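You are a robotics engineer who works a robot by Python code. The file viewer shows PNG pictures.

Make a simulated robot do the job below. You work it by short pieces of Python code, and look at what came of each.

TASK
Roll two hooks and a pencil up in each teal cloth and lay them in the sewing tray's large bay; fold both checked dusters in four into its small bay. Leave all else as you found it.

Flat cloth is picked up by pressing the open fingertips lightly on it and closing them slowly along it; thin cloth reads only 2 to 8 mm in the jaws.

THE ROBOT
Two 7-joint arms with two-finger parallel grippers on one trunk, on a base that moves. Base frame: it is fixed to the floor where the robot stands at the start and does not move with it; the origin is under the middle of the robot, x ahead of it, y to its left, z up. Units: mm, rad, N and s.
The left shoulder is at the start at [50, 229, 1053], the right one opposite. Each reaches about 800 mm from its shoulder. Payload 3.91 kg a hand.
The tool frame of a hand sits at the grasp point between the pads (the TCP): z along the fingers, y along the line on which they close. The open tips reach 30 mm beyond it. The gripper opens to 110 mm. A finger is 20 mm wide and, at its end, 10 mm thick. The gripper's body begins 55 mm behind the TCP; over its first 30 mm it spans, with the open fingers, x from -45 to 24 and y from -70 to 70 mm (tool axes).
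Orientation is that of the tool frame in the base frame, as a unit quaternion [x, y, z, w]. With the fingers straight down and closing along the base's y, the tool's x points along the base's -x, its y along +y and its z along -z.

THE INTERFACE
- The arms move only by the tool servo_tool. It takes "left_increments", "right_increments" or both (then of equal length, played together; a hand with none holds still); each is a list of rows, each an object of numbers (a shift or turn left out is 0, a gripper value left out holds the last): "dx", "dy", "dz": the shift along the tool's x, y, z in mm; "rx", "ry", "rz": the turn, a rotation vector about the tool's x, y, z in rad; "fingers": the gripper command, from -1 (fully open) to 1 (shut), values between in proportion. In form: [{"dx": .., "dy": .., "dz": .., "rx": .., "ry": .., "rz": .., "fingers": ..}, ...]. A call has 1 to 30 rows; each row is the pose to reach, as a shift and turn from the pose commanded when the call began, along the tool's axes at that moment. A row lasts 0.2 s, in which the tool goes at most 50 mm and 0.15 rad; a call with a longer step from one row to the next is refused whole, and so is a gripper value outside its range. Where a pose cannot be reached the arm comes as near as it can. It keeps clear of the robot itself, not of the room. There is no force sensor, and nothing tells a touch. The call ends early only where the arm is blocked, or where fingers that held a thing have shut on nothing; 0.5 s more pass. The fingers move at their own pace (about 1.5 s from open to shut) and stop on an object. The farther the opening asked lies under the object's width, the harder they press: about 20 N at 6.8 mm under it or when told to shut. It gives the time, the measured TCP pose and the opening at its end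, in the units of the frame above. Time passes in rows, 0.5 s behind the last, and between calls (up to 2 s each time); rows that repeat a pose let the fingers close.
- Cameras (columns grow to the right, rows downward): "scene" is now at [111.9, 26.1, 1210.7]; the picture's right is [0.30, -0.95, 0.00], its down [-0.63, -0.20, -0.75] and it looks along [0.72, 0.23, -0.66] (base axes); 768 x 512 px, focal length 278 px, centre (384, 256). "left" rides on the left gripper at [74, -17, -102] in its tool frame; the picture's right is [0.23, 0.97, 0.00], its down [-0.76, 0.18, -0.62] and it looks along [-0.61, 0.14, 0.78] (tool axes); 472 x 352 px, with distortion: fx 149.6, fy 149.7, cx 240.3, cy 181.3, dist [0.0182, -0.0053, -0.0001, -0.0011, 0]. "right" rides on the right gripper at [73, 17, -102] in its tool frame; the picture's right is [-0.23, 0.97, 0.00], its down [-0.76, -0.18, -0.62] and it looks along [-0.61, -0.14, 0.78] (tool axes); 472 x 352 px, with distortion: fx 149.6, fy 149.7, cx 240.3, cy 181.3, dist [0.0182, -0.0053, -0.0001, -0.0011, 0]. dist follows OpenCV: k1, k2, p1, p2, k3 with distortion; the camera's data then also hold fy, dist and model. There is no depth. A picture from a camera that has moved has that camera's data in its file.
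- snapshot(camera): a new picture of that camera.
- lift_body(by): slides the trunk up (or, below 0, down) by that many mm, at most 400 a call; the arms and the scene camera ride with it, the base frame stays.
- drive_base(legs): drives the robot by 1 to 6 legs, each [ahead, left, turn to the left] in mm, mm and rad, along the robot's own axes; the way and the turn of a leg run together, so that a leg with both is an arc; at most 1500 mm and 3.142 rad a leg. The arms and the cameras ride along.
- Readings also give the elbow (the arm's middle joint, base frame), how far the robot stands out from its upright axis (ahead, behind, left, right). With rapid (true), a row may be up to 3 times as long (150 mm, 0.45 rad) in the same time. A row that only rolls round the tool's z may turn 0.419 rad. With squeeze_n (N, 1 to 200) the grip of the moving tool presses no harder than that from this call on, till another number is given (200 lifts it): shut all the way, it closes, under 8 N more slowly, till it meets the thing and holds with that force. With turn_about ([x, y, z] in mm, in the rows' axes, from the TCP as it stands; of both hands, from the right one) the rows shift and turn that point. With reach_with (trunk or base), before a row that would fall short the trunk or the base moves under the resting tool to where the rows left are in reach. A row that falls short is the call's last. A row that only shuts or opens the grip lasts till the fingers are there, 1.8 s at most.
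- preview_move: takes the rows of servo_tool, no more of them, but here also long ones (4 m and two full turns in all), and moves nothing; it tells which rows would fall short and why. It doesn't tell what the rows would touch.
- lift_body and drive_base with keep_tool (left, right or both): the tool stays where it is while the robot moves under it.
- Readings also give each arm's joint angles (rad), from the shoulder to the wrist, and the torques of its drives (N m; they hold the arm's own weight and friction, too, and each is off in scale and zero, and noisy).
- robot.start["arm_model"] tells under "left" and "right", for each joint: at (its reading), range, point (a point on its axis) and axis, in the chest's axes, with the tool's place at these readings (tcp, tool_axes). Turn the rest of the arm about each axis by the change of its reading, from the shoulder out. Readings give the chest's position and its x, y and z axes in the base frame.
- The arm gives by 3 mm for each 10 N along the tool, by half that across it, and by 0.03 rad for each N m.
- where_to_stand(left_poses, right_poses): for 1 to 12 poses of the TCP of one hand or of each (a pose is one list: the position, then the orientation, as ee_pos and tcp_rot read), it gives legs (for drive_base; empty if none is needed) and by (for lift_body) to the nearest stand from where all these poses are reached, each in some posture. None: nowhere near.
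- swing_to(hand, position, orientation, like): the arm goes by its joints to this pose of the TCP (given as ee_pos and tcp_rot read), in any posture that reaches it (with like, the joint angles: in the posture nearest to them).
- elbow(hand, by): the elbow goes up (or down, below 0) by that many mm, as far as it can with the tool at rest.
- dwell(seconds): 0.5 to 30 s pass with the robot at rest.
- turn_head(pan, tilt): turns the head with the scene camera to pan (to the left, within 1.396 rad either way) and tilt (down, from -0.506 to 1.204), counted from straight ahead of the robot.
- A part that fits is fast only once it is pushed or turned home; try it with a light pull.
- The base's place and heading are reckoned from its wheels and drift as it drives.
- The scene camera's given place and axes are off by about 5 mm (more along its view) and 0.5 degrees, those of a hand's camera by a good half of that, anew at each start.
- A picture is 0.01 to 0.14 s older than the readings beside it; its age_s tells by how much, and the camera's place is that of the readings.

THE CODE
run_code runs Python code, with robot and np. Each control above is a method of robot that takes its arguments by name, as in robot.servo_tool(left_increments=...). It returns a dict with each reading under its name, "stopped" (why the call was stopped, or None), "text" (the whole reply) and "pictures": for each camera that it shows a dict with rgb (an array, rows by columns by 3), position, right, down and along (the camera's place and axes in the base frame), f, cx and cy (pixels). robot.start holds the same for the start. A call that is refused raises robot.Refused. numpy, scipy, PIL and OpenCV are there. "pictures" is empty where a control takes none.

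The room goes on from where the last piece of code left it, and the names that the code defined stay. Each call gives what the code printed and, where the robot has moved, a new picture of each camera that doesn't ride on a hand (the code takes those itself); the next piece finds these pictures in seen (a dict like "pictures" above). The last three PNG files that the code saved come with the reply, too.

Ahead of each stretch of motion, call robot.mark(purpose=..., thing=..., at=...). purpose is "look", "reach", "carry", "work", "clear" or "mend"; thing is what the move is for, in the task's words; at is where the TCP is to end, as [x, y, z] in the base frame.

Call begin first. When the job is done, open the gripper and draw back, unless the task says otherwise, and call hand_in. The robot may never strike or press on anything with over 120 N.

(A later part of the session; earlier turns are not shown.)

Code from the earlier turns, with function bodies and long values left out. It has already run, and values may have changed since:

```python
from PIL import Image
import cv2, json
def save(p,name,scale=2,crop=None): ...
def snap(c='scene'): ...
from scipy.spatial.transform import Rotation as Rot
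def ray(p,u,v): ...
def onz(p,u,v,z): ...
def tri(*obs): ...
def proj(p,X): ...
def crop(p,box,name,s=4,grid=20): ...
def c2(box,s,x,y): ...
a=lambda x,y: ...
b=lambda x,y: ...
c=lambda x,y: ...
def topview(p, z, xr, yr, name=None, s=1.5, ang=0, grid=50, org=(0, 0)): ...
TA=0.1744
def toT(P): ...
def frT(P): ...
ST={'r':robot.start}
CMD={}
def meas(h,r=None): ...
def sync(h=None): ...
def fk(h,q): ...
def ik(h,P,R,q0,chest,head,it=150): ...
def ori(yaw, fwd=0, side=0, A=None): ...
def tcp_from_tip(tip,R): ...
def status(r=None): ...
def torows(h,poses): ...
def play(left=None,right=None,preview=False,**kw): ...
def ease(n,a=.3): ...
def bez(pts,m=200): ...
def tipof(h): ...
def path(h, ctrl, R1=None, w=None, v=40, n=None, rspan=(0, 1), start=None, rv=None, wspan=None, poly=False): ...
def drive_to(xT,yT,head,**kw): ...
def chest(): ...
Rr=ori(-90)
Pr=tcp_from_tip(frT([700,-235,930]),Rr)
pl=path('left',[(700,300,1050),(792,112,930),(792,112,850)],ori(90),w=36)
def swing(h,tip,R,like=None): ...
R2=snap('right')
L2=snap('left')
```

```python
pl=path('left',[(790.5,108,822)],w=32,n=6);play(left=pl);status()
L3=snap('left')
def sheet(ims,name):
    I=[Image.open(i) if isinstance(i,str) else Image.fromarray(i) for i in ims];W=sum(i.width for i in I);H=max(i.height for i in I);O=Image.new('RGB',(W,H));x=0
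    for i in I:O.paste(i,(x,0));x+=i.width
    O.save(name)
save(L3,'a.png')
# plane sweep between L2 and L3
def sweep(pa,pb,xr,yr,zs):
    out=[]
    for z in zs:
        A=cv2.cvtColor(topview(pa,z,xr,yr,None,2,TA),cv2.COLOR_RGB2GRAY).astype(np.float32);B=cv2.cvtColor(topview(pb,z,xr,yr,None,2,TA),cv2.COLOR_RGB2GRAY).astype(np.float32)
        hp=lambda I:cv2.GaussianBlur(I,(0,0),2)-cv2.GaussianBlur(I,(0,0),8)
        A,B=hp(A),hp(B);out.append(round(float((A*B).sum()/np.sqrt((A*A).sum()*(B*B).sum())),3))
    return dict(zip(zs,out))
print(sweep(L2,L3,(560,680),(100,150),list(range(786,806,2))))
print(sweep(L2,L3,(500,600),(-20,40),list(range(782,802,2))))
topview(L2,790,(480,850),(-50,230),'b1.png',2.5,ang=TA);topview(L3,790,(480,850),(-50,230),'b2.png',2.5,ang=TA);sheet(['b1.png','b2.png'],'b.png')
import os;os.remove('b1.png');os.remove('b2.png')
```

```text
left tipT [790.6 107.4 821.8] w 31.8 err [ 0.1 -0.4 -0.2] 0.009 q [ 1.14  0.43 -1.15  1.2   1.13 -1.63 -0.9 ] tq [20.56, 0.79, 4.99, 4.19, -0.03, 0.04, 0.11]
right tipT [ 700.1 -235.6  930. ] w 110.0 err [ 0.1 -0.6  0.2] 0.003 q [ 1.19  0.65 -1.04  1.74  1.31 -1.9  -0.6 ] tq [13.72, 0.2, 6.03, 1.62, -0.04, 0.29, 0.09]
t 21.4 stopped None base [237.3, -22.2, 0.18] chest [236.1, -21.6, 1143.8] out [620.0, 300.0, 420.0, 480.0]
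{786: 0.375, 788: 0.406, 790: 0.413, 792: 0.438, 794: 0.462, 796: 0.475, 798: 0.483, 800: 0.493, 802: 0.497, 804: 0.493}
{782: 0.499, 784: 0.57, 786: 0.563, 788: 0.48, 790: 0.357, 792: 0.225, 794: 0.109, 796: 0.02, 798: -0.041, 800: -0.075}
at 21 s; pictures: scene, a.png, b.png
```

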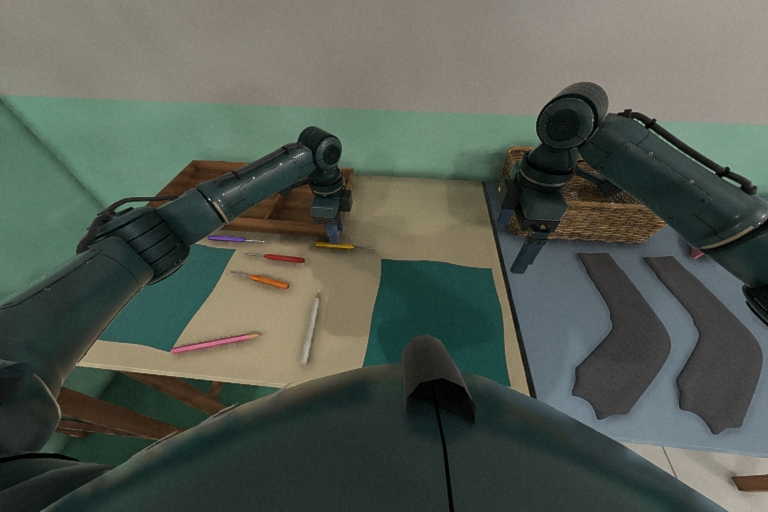

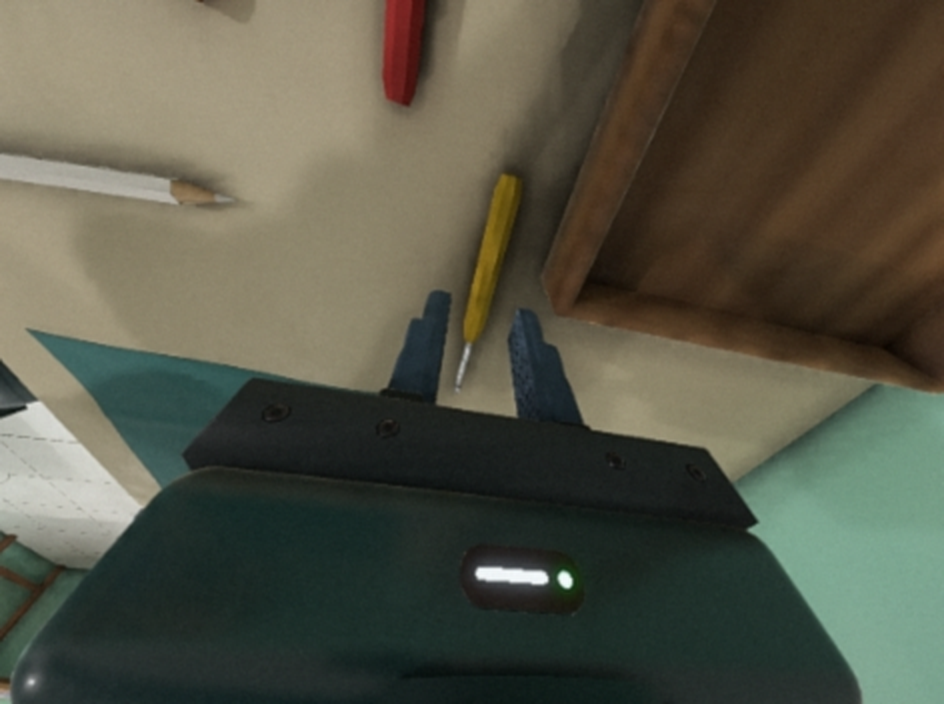

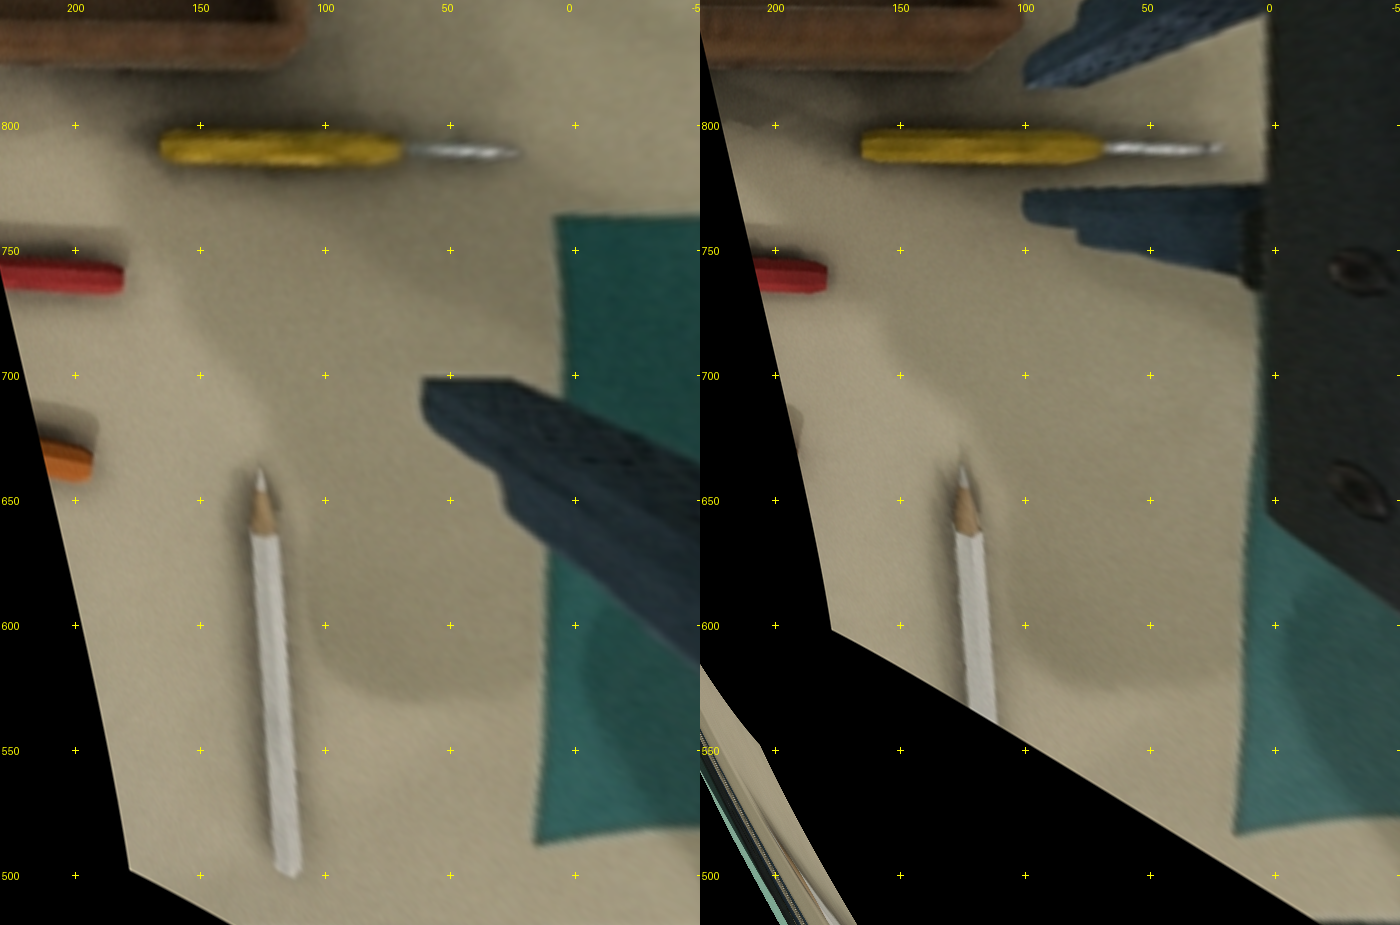

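```python
def hold(h,w,n=1,start=None):
    p,R=(CMD[h] if start is None else start[:2]);return [(p,R,w)]*n
pl=path('left',[(790.5,108,788)],n=3);pl+=hold('left',0,1,pl[-1])
play(left=pl,squeeze_n=15);status()
if 9<ST['r']['left_grip_width']<17:
    robot.mark(purpose='carry',thing='yellow hook',at=frT([702,-107,821]).round().tolist())
    pl=path('left',[(790,108,860),(702,-107,860),(702,-107,808)]);play(left=pl);status()
L4=snap('left');R4=snap('right');save(L4,'a.png');save(R4,'b.png')
topview(L4,786,(480,850),(-300,80),'c.png',2.5,ang=TA);
```

```text
left tipT [790.9 107.2 787.9] w 12.0 err [ 0.4 -0.7 -0.1] 0.003 q [ 1.1   0.4  -1.17  1.15  1.09 -1.57 -0.92] tq [20.68, 0.37, 5.07, 3.78, 0.01, 0.17, 0.06]
right tipT [ 700.2 -235.6  930. ] w 110.0 err [ 0.2 -0.6  0.2] 0.003 q [ 1.19  0.65 -1.04  1.74  1.31 -1.9  -0.6 ] tq [13.33, 0.38, 5.8, 1.51, -0.12, 0.33, 0.09]
t 23.4 stopped None base [237.3, -22.2, 0.18] chest [236.1, -21.6, 1143.8] out [620.0, 300.0, 410.0, 480.0]
left tipT [ 702.3 -107.5  809. ] w 12.0 err [ 0.3 -0.2  1. ] 0.01 q [ 1.1   0.02 -1.26  1.25  1.03 -1.68 -0.45] tq [18.81, -2.59, 5.32, 4.86, 0.08, 0.03, 0.03]
right tipT [ 700.3 -235.4  930.1] w 110.0 err [ 0.2 -0.4  0.3] 0.003 q [ 1.19  0.64 -1.04  1.74  1.31 -1.9  -0.6 ] tq [13.22, 1.11, 5.59, 1.3, -0.02, 0.32, 0.03]
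t 25.7 stopped None base [237.3, -22.2, 0.18] chest [236.0, -21.9, 1142.0] out [540.0, 300.0, 300.0, 480.0]
at 26 s; pictures: scene, a.png, b.png, c.png
```

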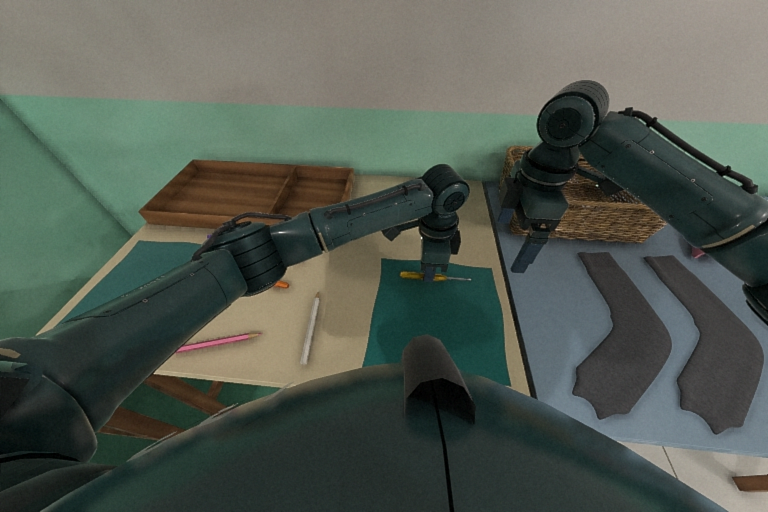

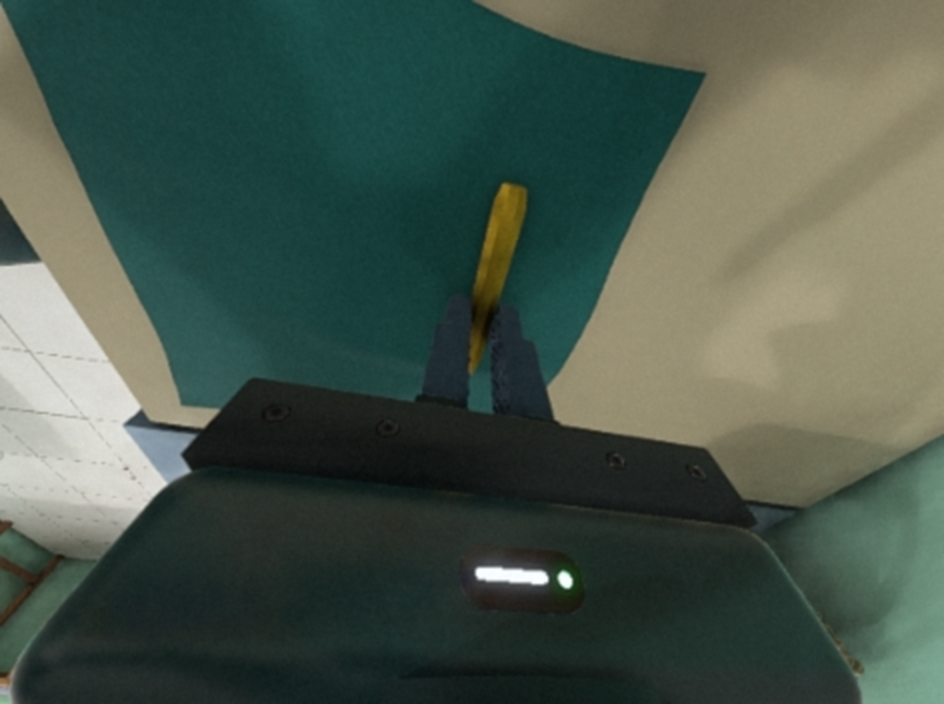

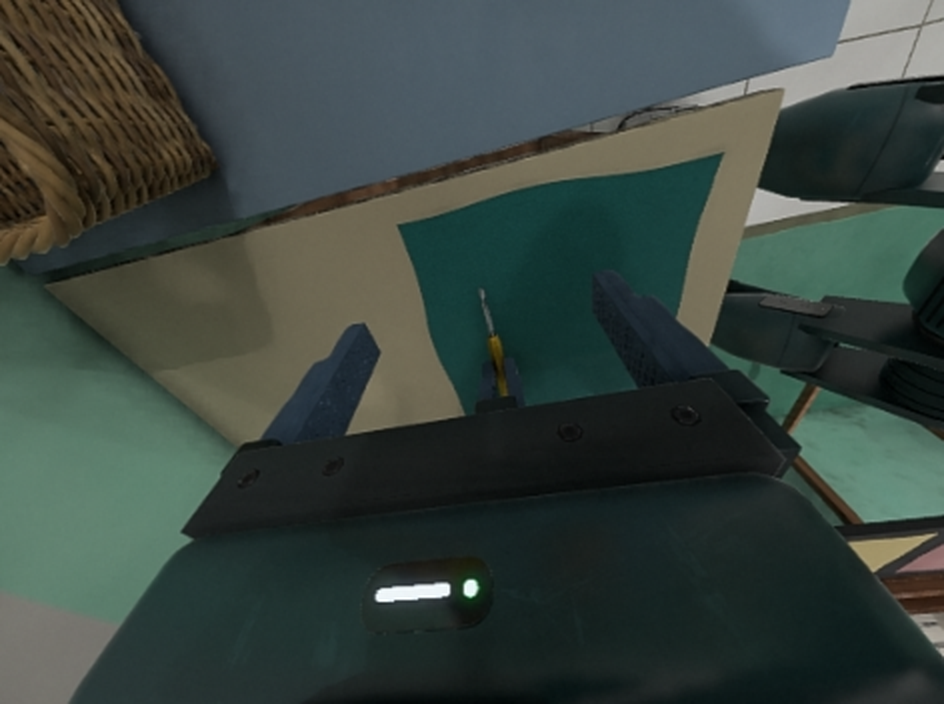

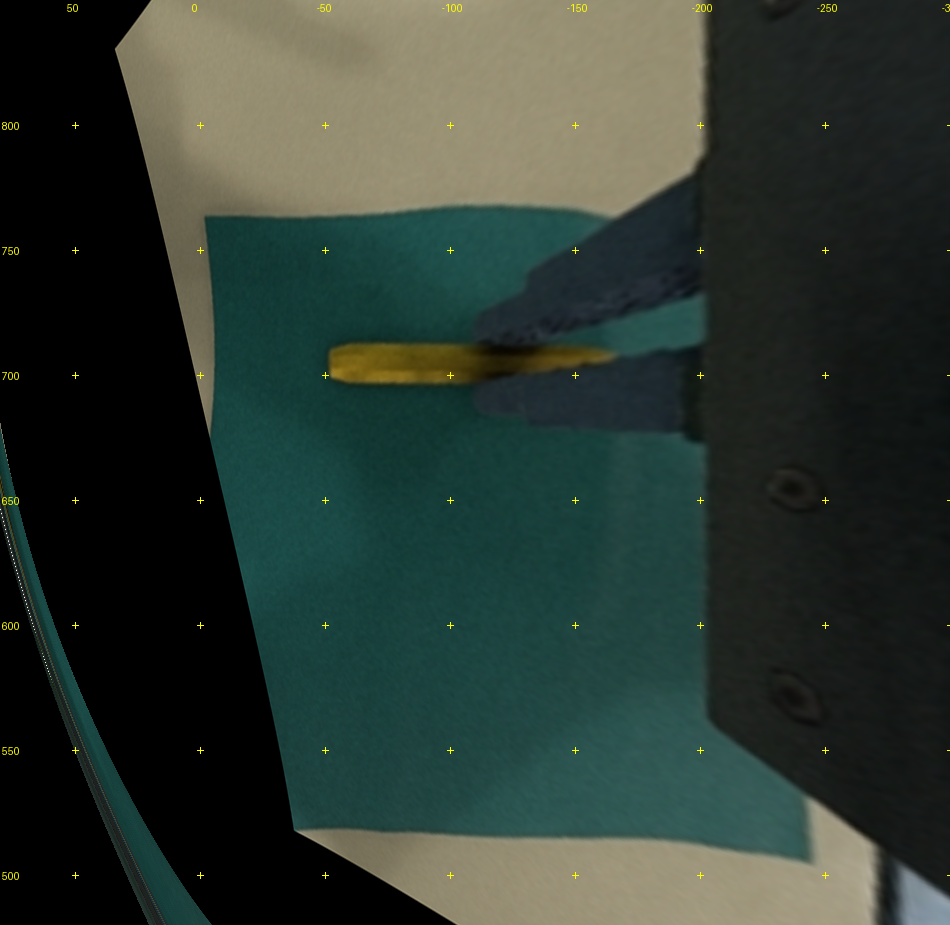

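```python
pl=path('left',[(702,-110,790)],n=2);pl+=hold('left',26,1,pl[-1]);play(left=pl);status()
R5=snap('right')
robot.mark(purpose='reach',thing='red hook',at=frT([741,238,818]).round().tolist())
pl=path('left',[(702,-110,870),(741,238,880),(741,238,815)],ori(87),w=32,wspan=(.3,.6));play(left=pl);status()
L5=snap('left');save(L5,'a.png')
topview(L5,791,(600,850),(100,400),'c.png',3,ang=TA);
```

```text
left tipT [ 702.5 -110.5  791.6] w 26.0 err [ 0.4 -0.3  1.6] 0.008 q [ 1.08  0.   -1.28  1.22  1.   -1.64 -0.46] tq [19.13, -2.7, 4.88, 5.05, 0.01, -0.02, 0.12]
right tipT [ 700.2 -235.6  930.1] w 110.0 err [ 0.2 -0.6  0.3] 0.003 q [ 1.19  0.64 -1.04  1.74  1.31 -1.9  -0.6 ] tq [13.67, 0.39, 5.59, 1.65, -0.08, 0.3, 0.05]
t 26.6 stopped None base [237.3, -22.2, 0.18] chest [236.0, -21.9, 1142.0] out [540.0, 300.0, 300.0, 480.0]
left tipT [740.5 237.6 814.1] w 31.2 err [-0.6 -0.2 -0.9] 0.009 q [ 1.01  0.8  -1.06  1.46  1.19 -1.6  -1.08] tq [17.24, 3.58, 5.82, 3.61, -0.09, 0.1, 0.18]
right tipT [ 700.2 -235.6  930.1] w 110.0 err [ 0.2 -0.6  0.3] 0.003 q [ 1.19  0.65 -1.04  1.74  1.31 -1.9  -0.6 ] tq [13.88, 0.06, 6.14, 1.43, -0.08, 0.31, 0.03]
t 29.7 stopped None base [237.3, -22.2, 0.18] chest [236.1, -21.8, 1143.0] out [570.0, 300.0, 510.0, 480.0]
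at 30 s; pictures: scene, a.png, c.png
```

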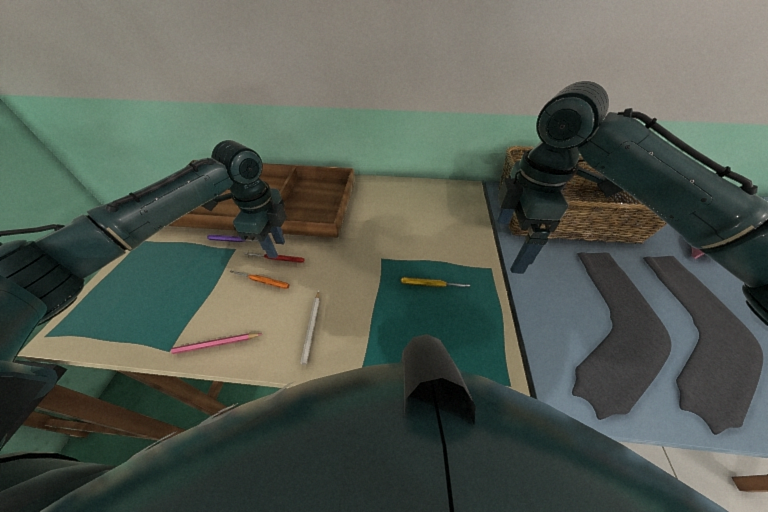

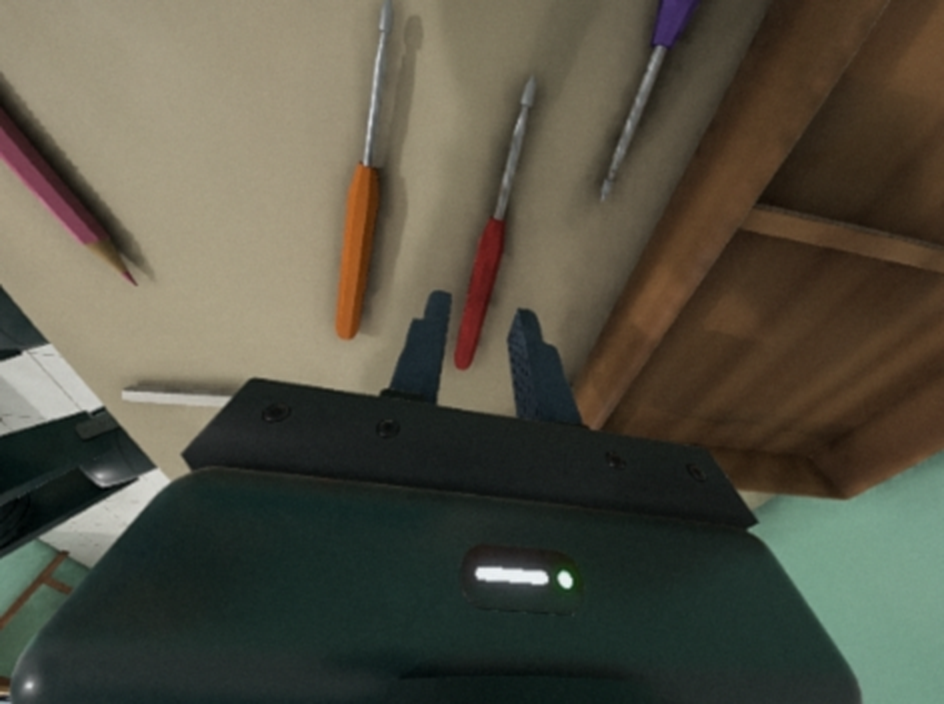

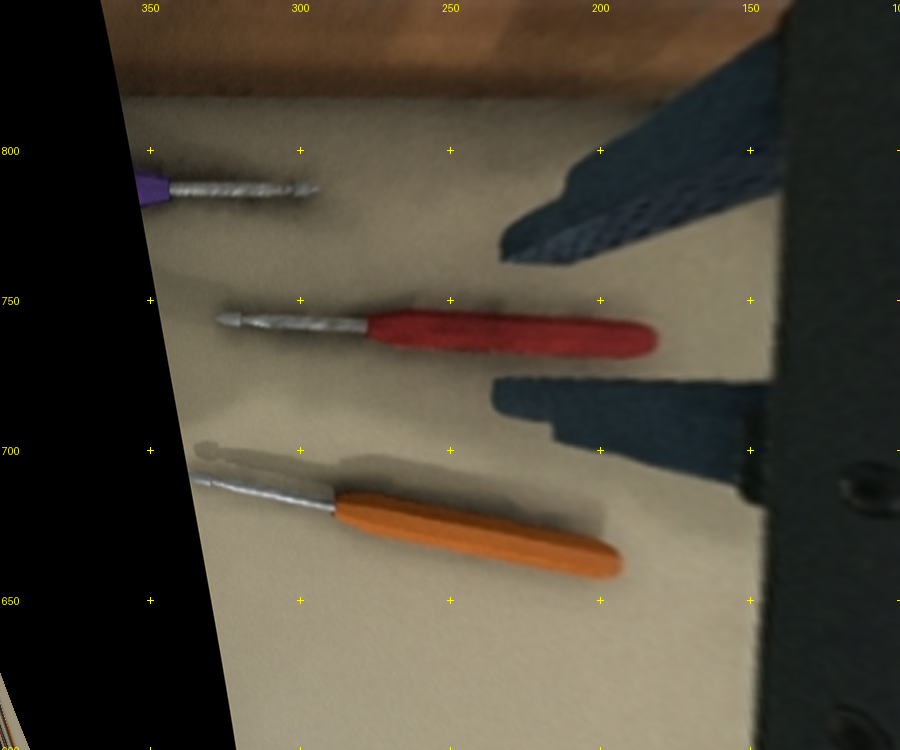

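```python
pl=path('left',[(739.5,238,788)],n=3);pl+=hold('left',0,1,pl[-1])
play(left=pl);status()
if 9<ST['r']['left_grip_width']<17:
    robot.mark(purpose='carry',thing='red hook',at=frT([675,-141,821]).round().tolist())
    pl=path('left',[(739,238,865),(675,-141,875),(675,-141,812)],ori(90));play(left=pl);status()
L4=snap('left');R4=snap('right');save(L4,'a.png')
topview(L4,793,(600,800),(-300,30),'b.png',3,ang=TA);topview(R4,793,(600,800),(-300,30),'c.png',3,ang=TA);
```

```text
left tipT [739.5 236.8 787. ] w 12.5 err [-0.1 -1.  -1. ] 0.009 q [ 0.99  0.8  -1.11  1.43  1.18 -1.53 -1.08] tq [16.8, 3.95, 5.98, 2.91, 0.05, 0.13, -0.01]
right tipT [ 700.2 -235.6  930. ] w 110.0 err [ 0.2 -0.6  0.2] 0.003 q [ 1.19  0.65 -1.04  1.74  1.31 -1.9  -0.6 ] tq [13.96, 0.42, 5.92, 1.57, -0.03, 0.3, 0.02]
t 31.7 stopped None base [237.3, -22.2, 0.18] chest [236.2, -21.7, 1143.4] out [570.0, 300.0, 510.0, 480.0]
left tipT [ 675.  -141.7  813. ] w 12.5 err [-0.  -0.6  1. ] 0.007 q [ 1.09 -0.05 -1.28  1.27  1.02 -1.69 -0.36] tq [17.89, -3.34, 5.13, 4.55, -0.06, -0.06, 0.14]
right tipT [ 700.2 -235.5  930.1] w 110.0 err [ 0.2 -0.5  0.3] 0.003 q [ 1.19  0.64 -1.04  1.74  1.31 -1.9  -0.6 ] tq [13.32, 0.95, 6.1, 1.45, -0.1, 0.35, 0.03]
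t 35.0 stopped None base [237.3, -22.2, 0.18] chest [236.2, -21.8, 1142.6] out [540.0, 300.0, 300.0, 480.0]
at 35 s; pictures: scene, a.png, b.png, c.png
```

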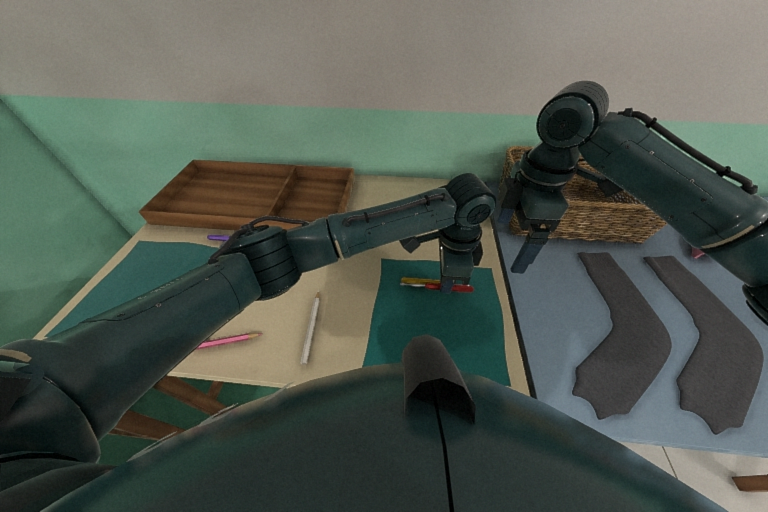

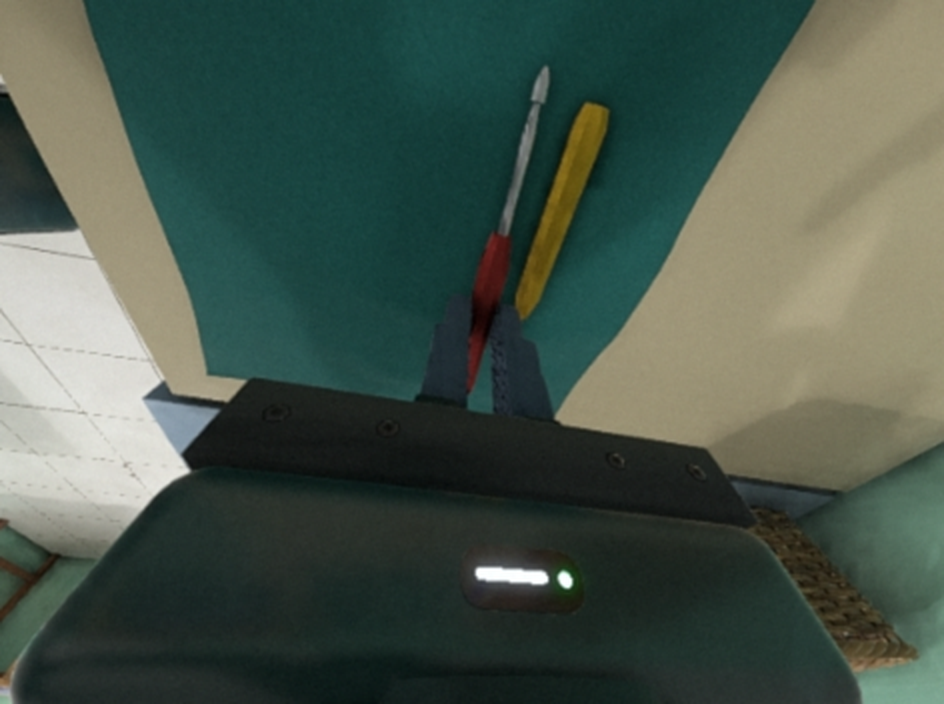

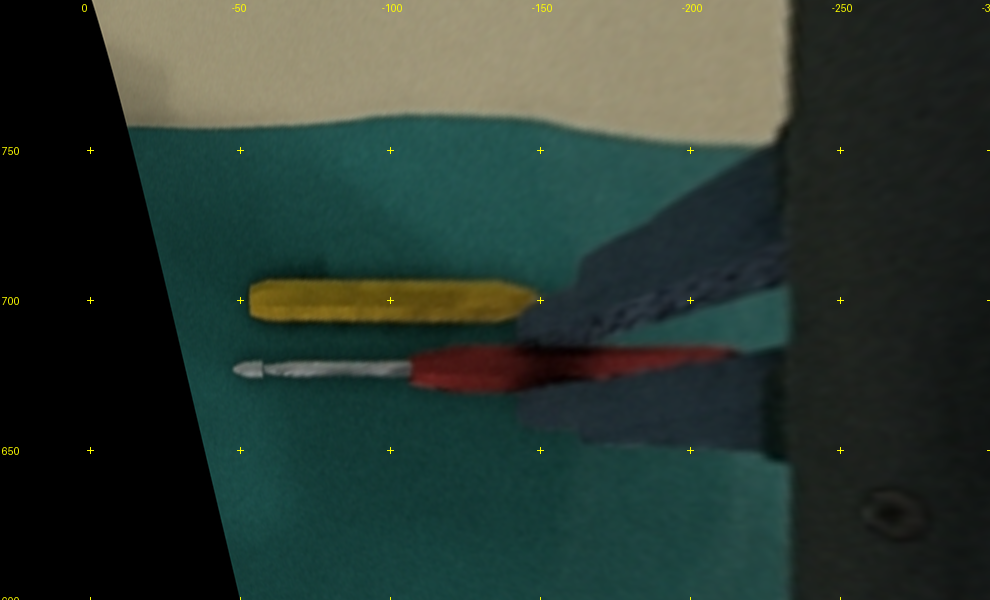

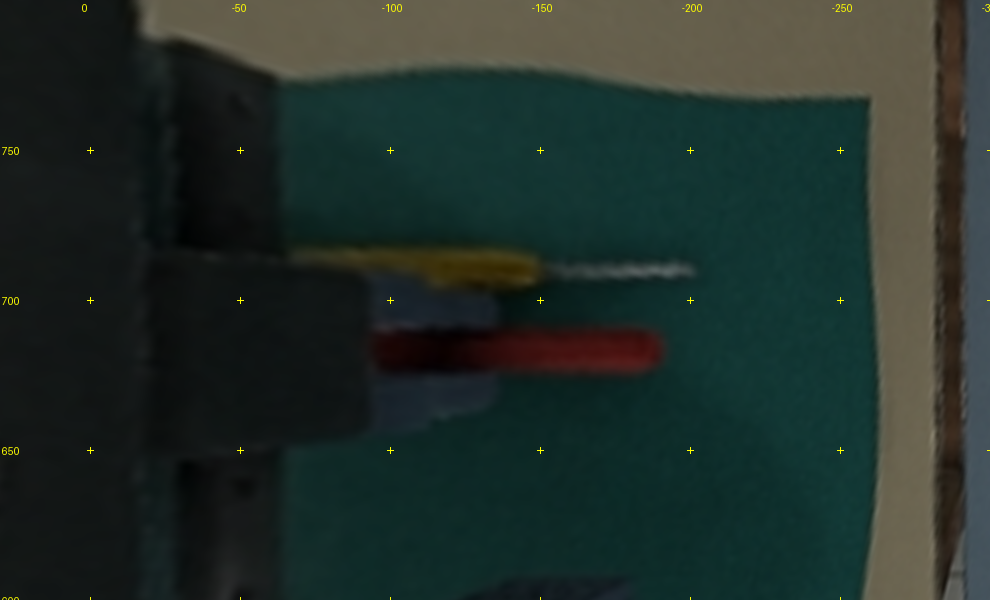

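```python
pl=path('left',[(674.5,-142,790)],n=3);pl+=hold('left',19,1,pl[-1]);play(left=pl);status()
robot.mark(purpose='reach',thing='white pencil',at=frT([577,119,818]).round().tolist())
pl=path('left',[(674.5,-142,875),(577,119,885),(577,119,815)],ori(184),w=34,wspan=(.3,.6),rspan=(.08,.95));play(left=pl);status()
L5=snap('left');save(L5,'a.png')
topview(L5,791,(470,720),(0,300),'b.png',3,ang=TA);R4=snap('right');topview(R4,793,(600,800),(-300,30),'c.png',3,ang=TA);
```

```text
left tipT [ 674.6 -143.3  791.1] w 19.5 err [-0.  -1.1  1.1] 0.008 q [ 1.06 -0.06 -1.31  1.24  0.99 -1.65 -0.37] tq [18.13, -3.47, 5.28, 4.9, -0.03, -0.07, 0.13]
right tipT [ 700.2 -235.6  930. ] w 110.0 err [ 0.2 -0.6  0.2] 0.003 q [ 1.19  0.64 -1.04  1.74  1.31 -1.9  -0.6 ] tq [13.58, 0.3, 6.18, 1.27, -0.01, 0.36, 0.04]
t 36.2 stopped None base [237.3, -22.2, 0.18] chest [236.1, -21.8, 1142.6] out [540.0, 300.0, 300.0, 480.0]
left tipT [577.2 118.3 814.8] w 34.5 err [ 0.2 -0.6 -0.2] 0.007 q [ 0.95  0.87 -1.26  2.16  1.16 -1.63  1.28] tq [12.47, 1.73, 5.32, 3.77, -0.02, 0.13, 0.12]
right tipT [ 700.2 -235.5  930. ] w 110.0 err [ 0.2 -0.5  0.2] 0.003 q [ 1.19  0.64 -1.04  1.74  1.31 -1.9  -0.6 ] tq [13.46, 0.23, 5.52, 1.75, -0.07, 0.32, 0.05]
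t 39.9 stopped None base [237.3, -22.2, 0.18] chest [236.0, -21.7, 1141.8] out [540.0, 300.0, 520.0, 480.0]
at 40 s; pictures: scene, a.png, b.png, c.png
```

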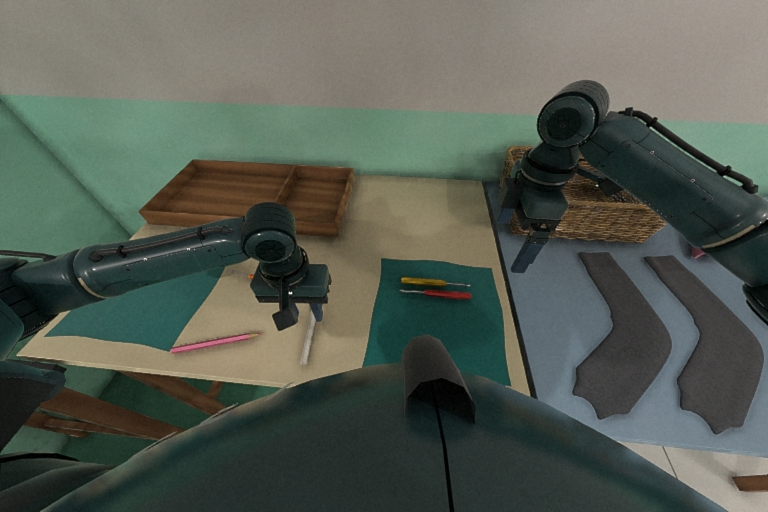

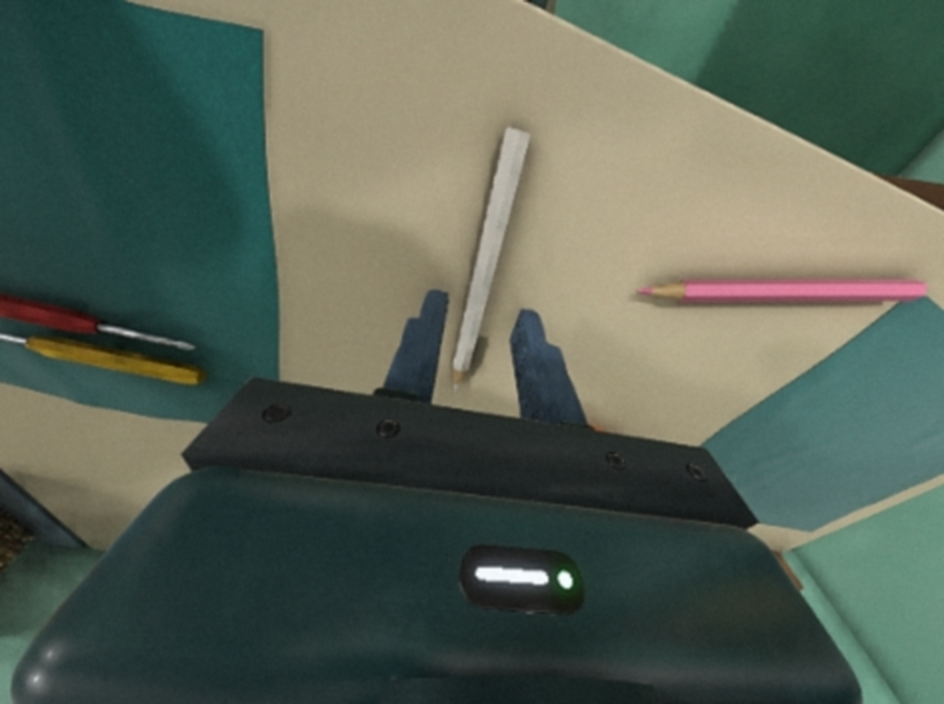

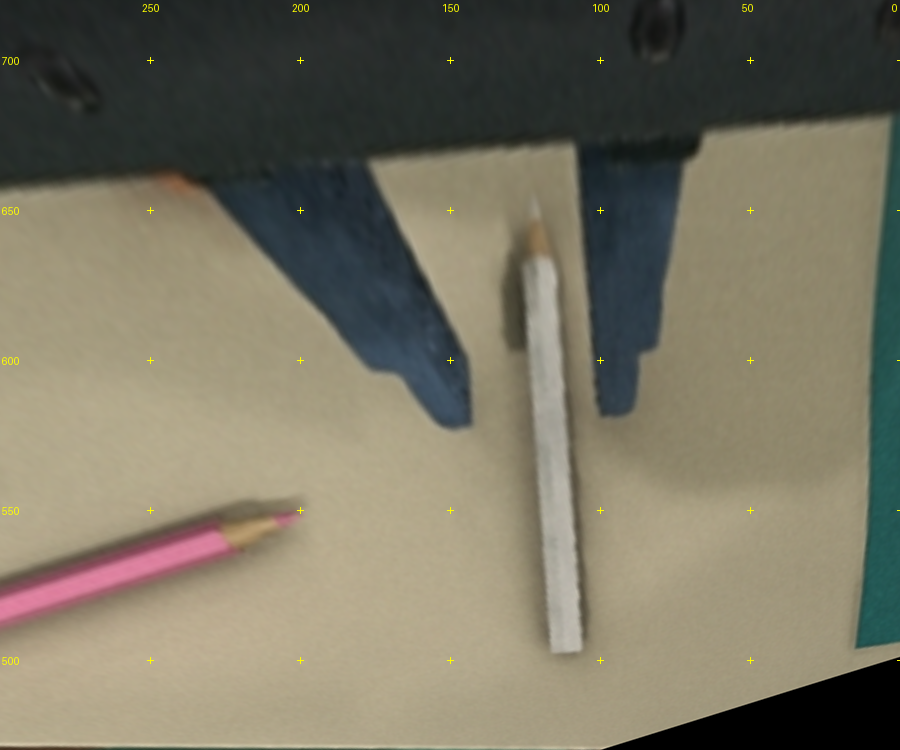

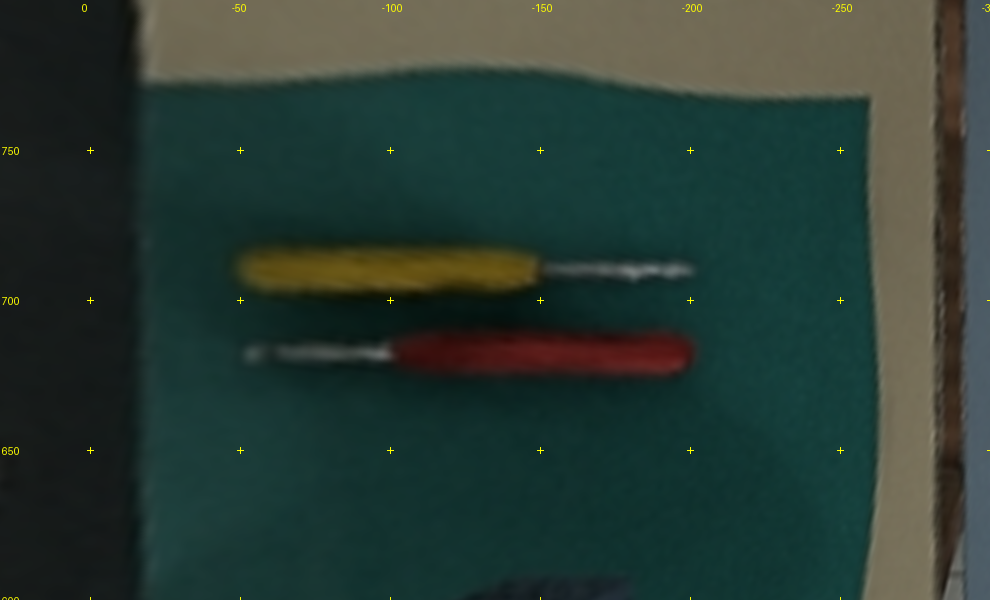

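```python
pl=path('left',[(577,116.5,787.5)],n=3);pl+=hold('left',0,1,pl[-1])
play(left=pl);status()
if 7<ST['r']['left_grip_width']<15:
    robot.mark(purpose='carry',thing='white pencil',at=frT([686,-126,834]).round().tolist())
    pl=path('left',[(577,116.5,865),(686.5,-126,875),(686.5,-126,812)],ori(90),rspan=(.08,.92));play(left=pl);status()
L4=snap('left');R4=snap('right');save(L4,'a.png')
topview(L4,795,(600,800),(-300,30),'b.png',3,ang=TA);
```

```text
left tipT [576.8 115.9 787. ] w 10.0 err [-0.2 -0.4 -0.5] 0.007 q [ 0.9   0.86 -1.29  2.12  1.09 -1.58  1.27] tq [12.86, 2.22, 5.2, 4.11, 0.02, 0.06, 0.12]
right tipT [ 700.2 -235.5  930.1] w 110.0 err [ 0.2 -0.5  0.3] 0.003 q [ 1.19  0.64 -1.04  1.74  1.31 -1.9  -0.6 ] tq [13.74, 0.44, 6.11, 1.17, -0.06, 0.26, -0.01]
t 42.1 stopped None base [237.3, -22.2, 0.18] chest [235.9, -21.7, 1141.8] out [540.0, 300.0, 520.0, 480.0]
left tipT [ 686.4 -126.8  812.8] w 10.0 err [-0.3 -0.6  0.8] 0.009 q [ 1.23  0.01 -1.46  1.27  1.22 -1.56 -0.33] tq [19.48, -2.75, 5.54, 2.57, 0.03, 0.06, 0.08]
right tipT [ 700.1 -235.5  930.1] w 110.0 err [ 0.1 -0.5  0.3] 0.003 q [ 1.19  0.64 -1.04  1.74  1.31 -1.9  -0.6 ] tq [13.46, 0.45, 5.73, 1.03, -0.02, 0.31, 0.09]
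t 46.2 stopped None base [237.3, -22.2, 0.18] chest [236.1, -21.8, 1142.6] out [540.0, 300.0, 300.0, 480.0]
at 46 s; pictures: scene, a.png, b.png
```

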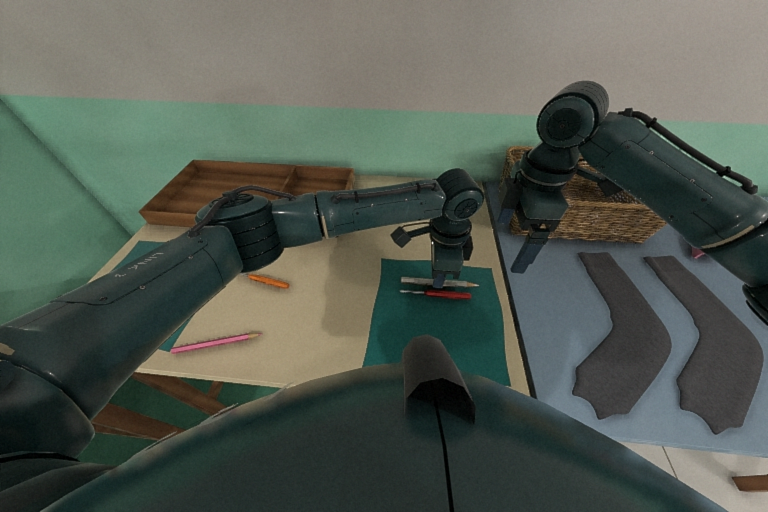

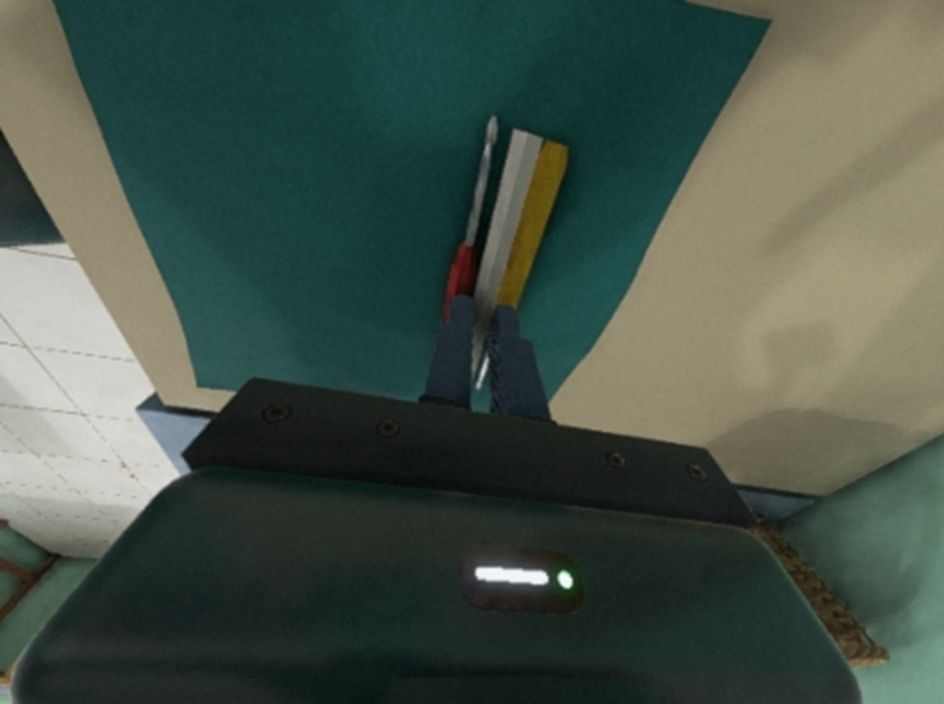

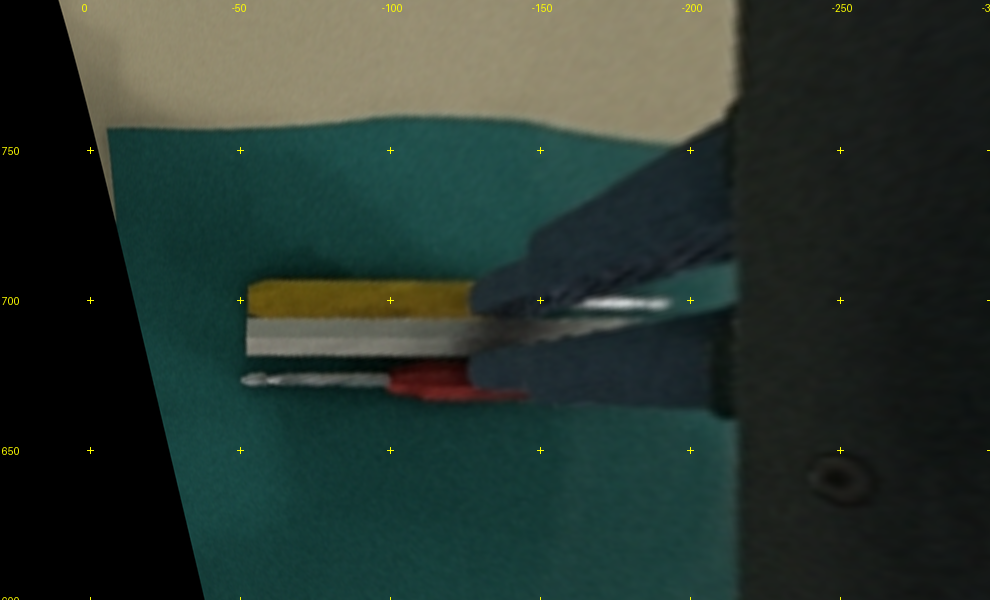

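```python
pl=path('left',[(686.3,-126,801)],n=2);pl+=hold('left',22,1,pl[-1]);play(left=pl)
robot.mark(purpose='reach',thing='teal cloth',at=frT([755,-57,816]).round().tolist())
pl=path('left',[(686,-126,850),(755,-57,850),(755,-57,812)],w=34,n=8,wspan=(.3,.7))
pr=path('right',[(760,-198,900),(760,-198,815)],w=34,n=8)
play(left=pl,right=pr);status()
L6=snap('left');R6=snap('right');sheet([L6['rgb'],R6['rgb']],'a.png');Image.open('a.png').resize((1888,704),Image.LANCZOS).save('a.png')
print(sweep(R4,R6,(735,800),(-290,-235),list(range(780,800,2))))
print(sweep(R4,R6,(600,700),(-285,-240),list(range(780,800,2))))
topview(L6,787,(600,820),(-300,30),'b.png',3,ang=TA);topview(R6,787,(600,820),(-300,30),'c.png',3,ang=TA);
```

```text
left tipT [755.4 -57.1 812.3] w 33.0 err [0.3 0.1 0.3] 0.007 q [ 1.26  0.11 -1.44  1.12  1.25 -1.52 -0.58] tq [20.48, -1.32, 5.38, 2.95, -0.03, 0.1, 0.12]
right tipT [ 760.  -198.5  814.6] w 33.8 err [ 0.1 -0.4 -0.4] 0.009 q [ 1.15  0.45 -1.25  1.35  1.17 -1.61 -0.74] tq [15.42, -0.72, 6.01, 2.44, -0.11, 0.35, 0.04]
t 49.1 stopped None base [237.3, -22.2, 0.18] chest [236.0, -21.7, 1143.8] out [580.0, 300.0, 310.0, 420.0]
{780: 0.824, 782: 0.858, 784: 0.871, 786: 0.862, 788: 0.832, 790: 0.779, 792: 0.707, 794: 0.618, 796: 0.516, 798: 0.407}
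{780: 0.56, 782: 0.576, 784: 0.583, 786: 0.581, 788: 0.57, 790: 0.551, 792: 0.525, 794: 0.494, 796: 0.459, 798: 0.422}
at 49 s; pictures: scene, a.png, b.png, c.png
```

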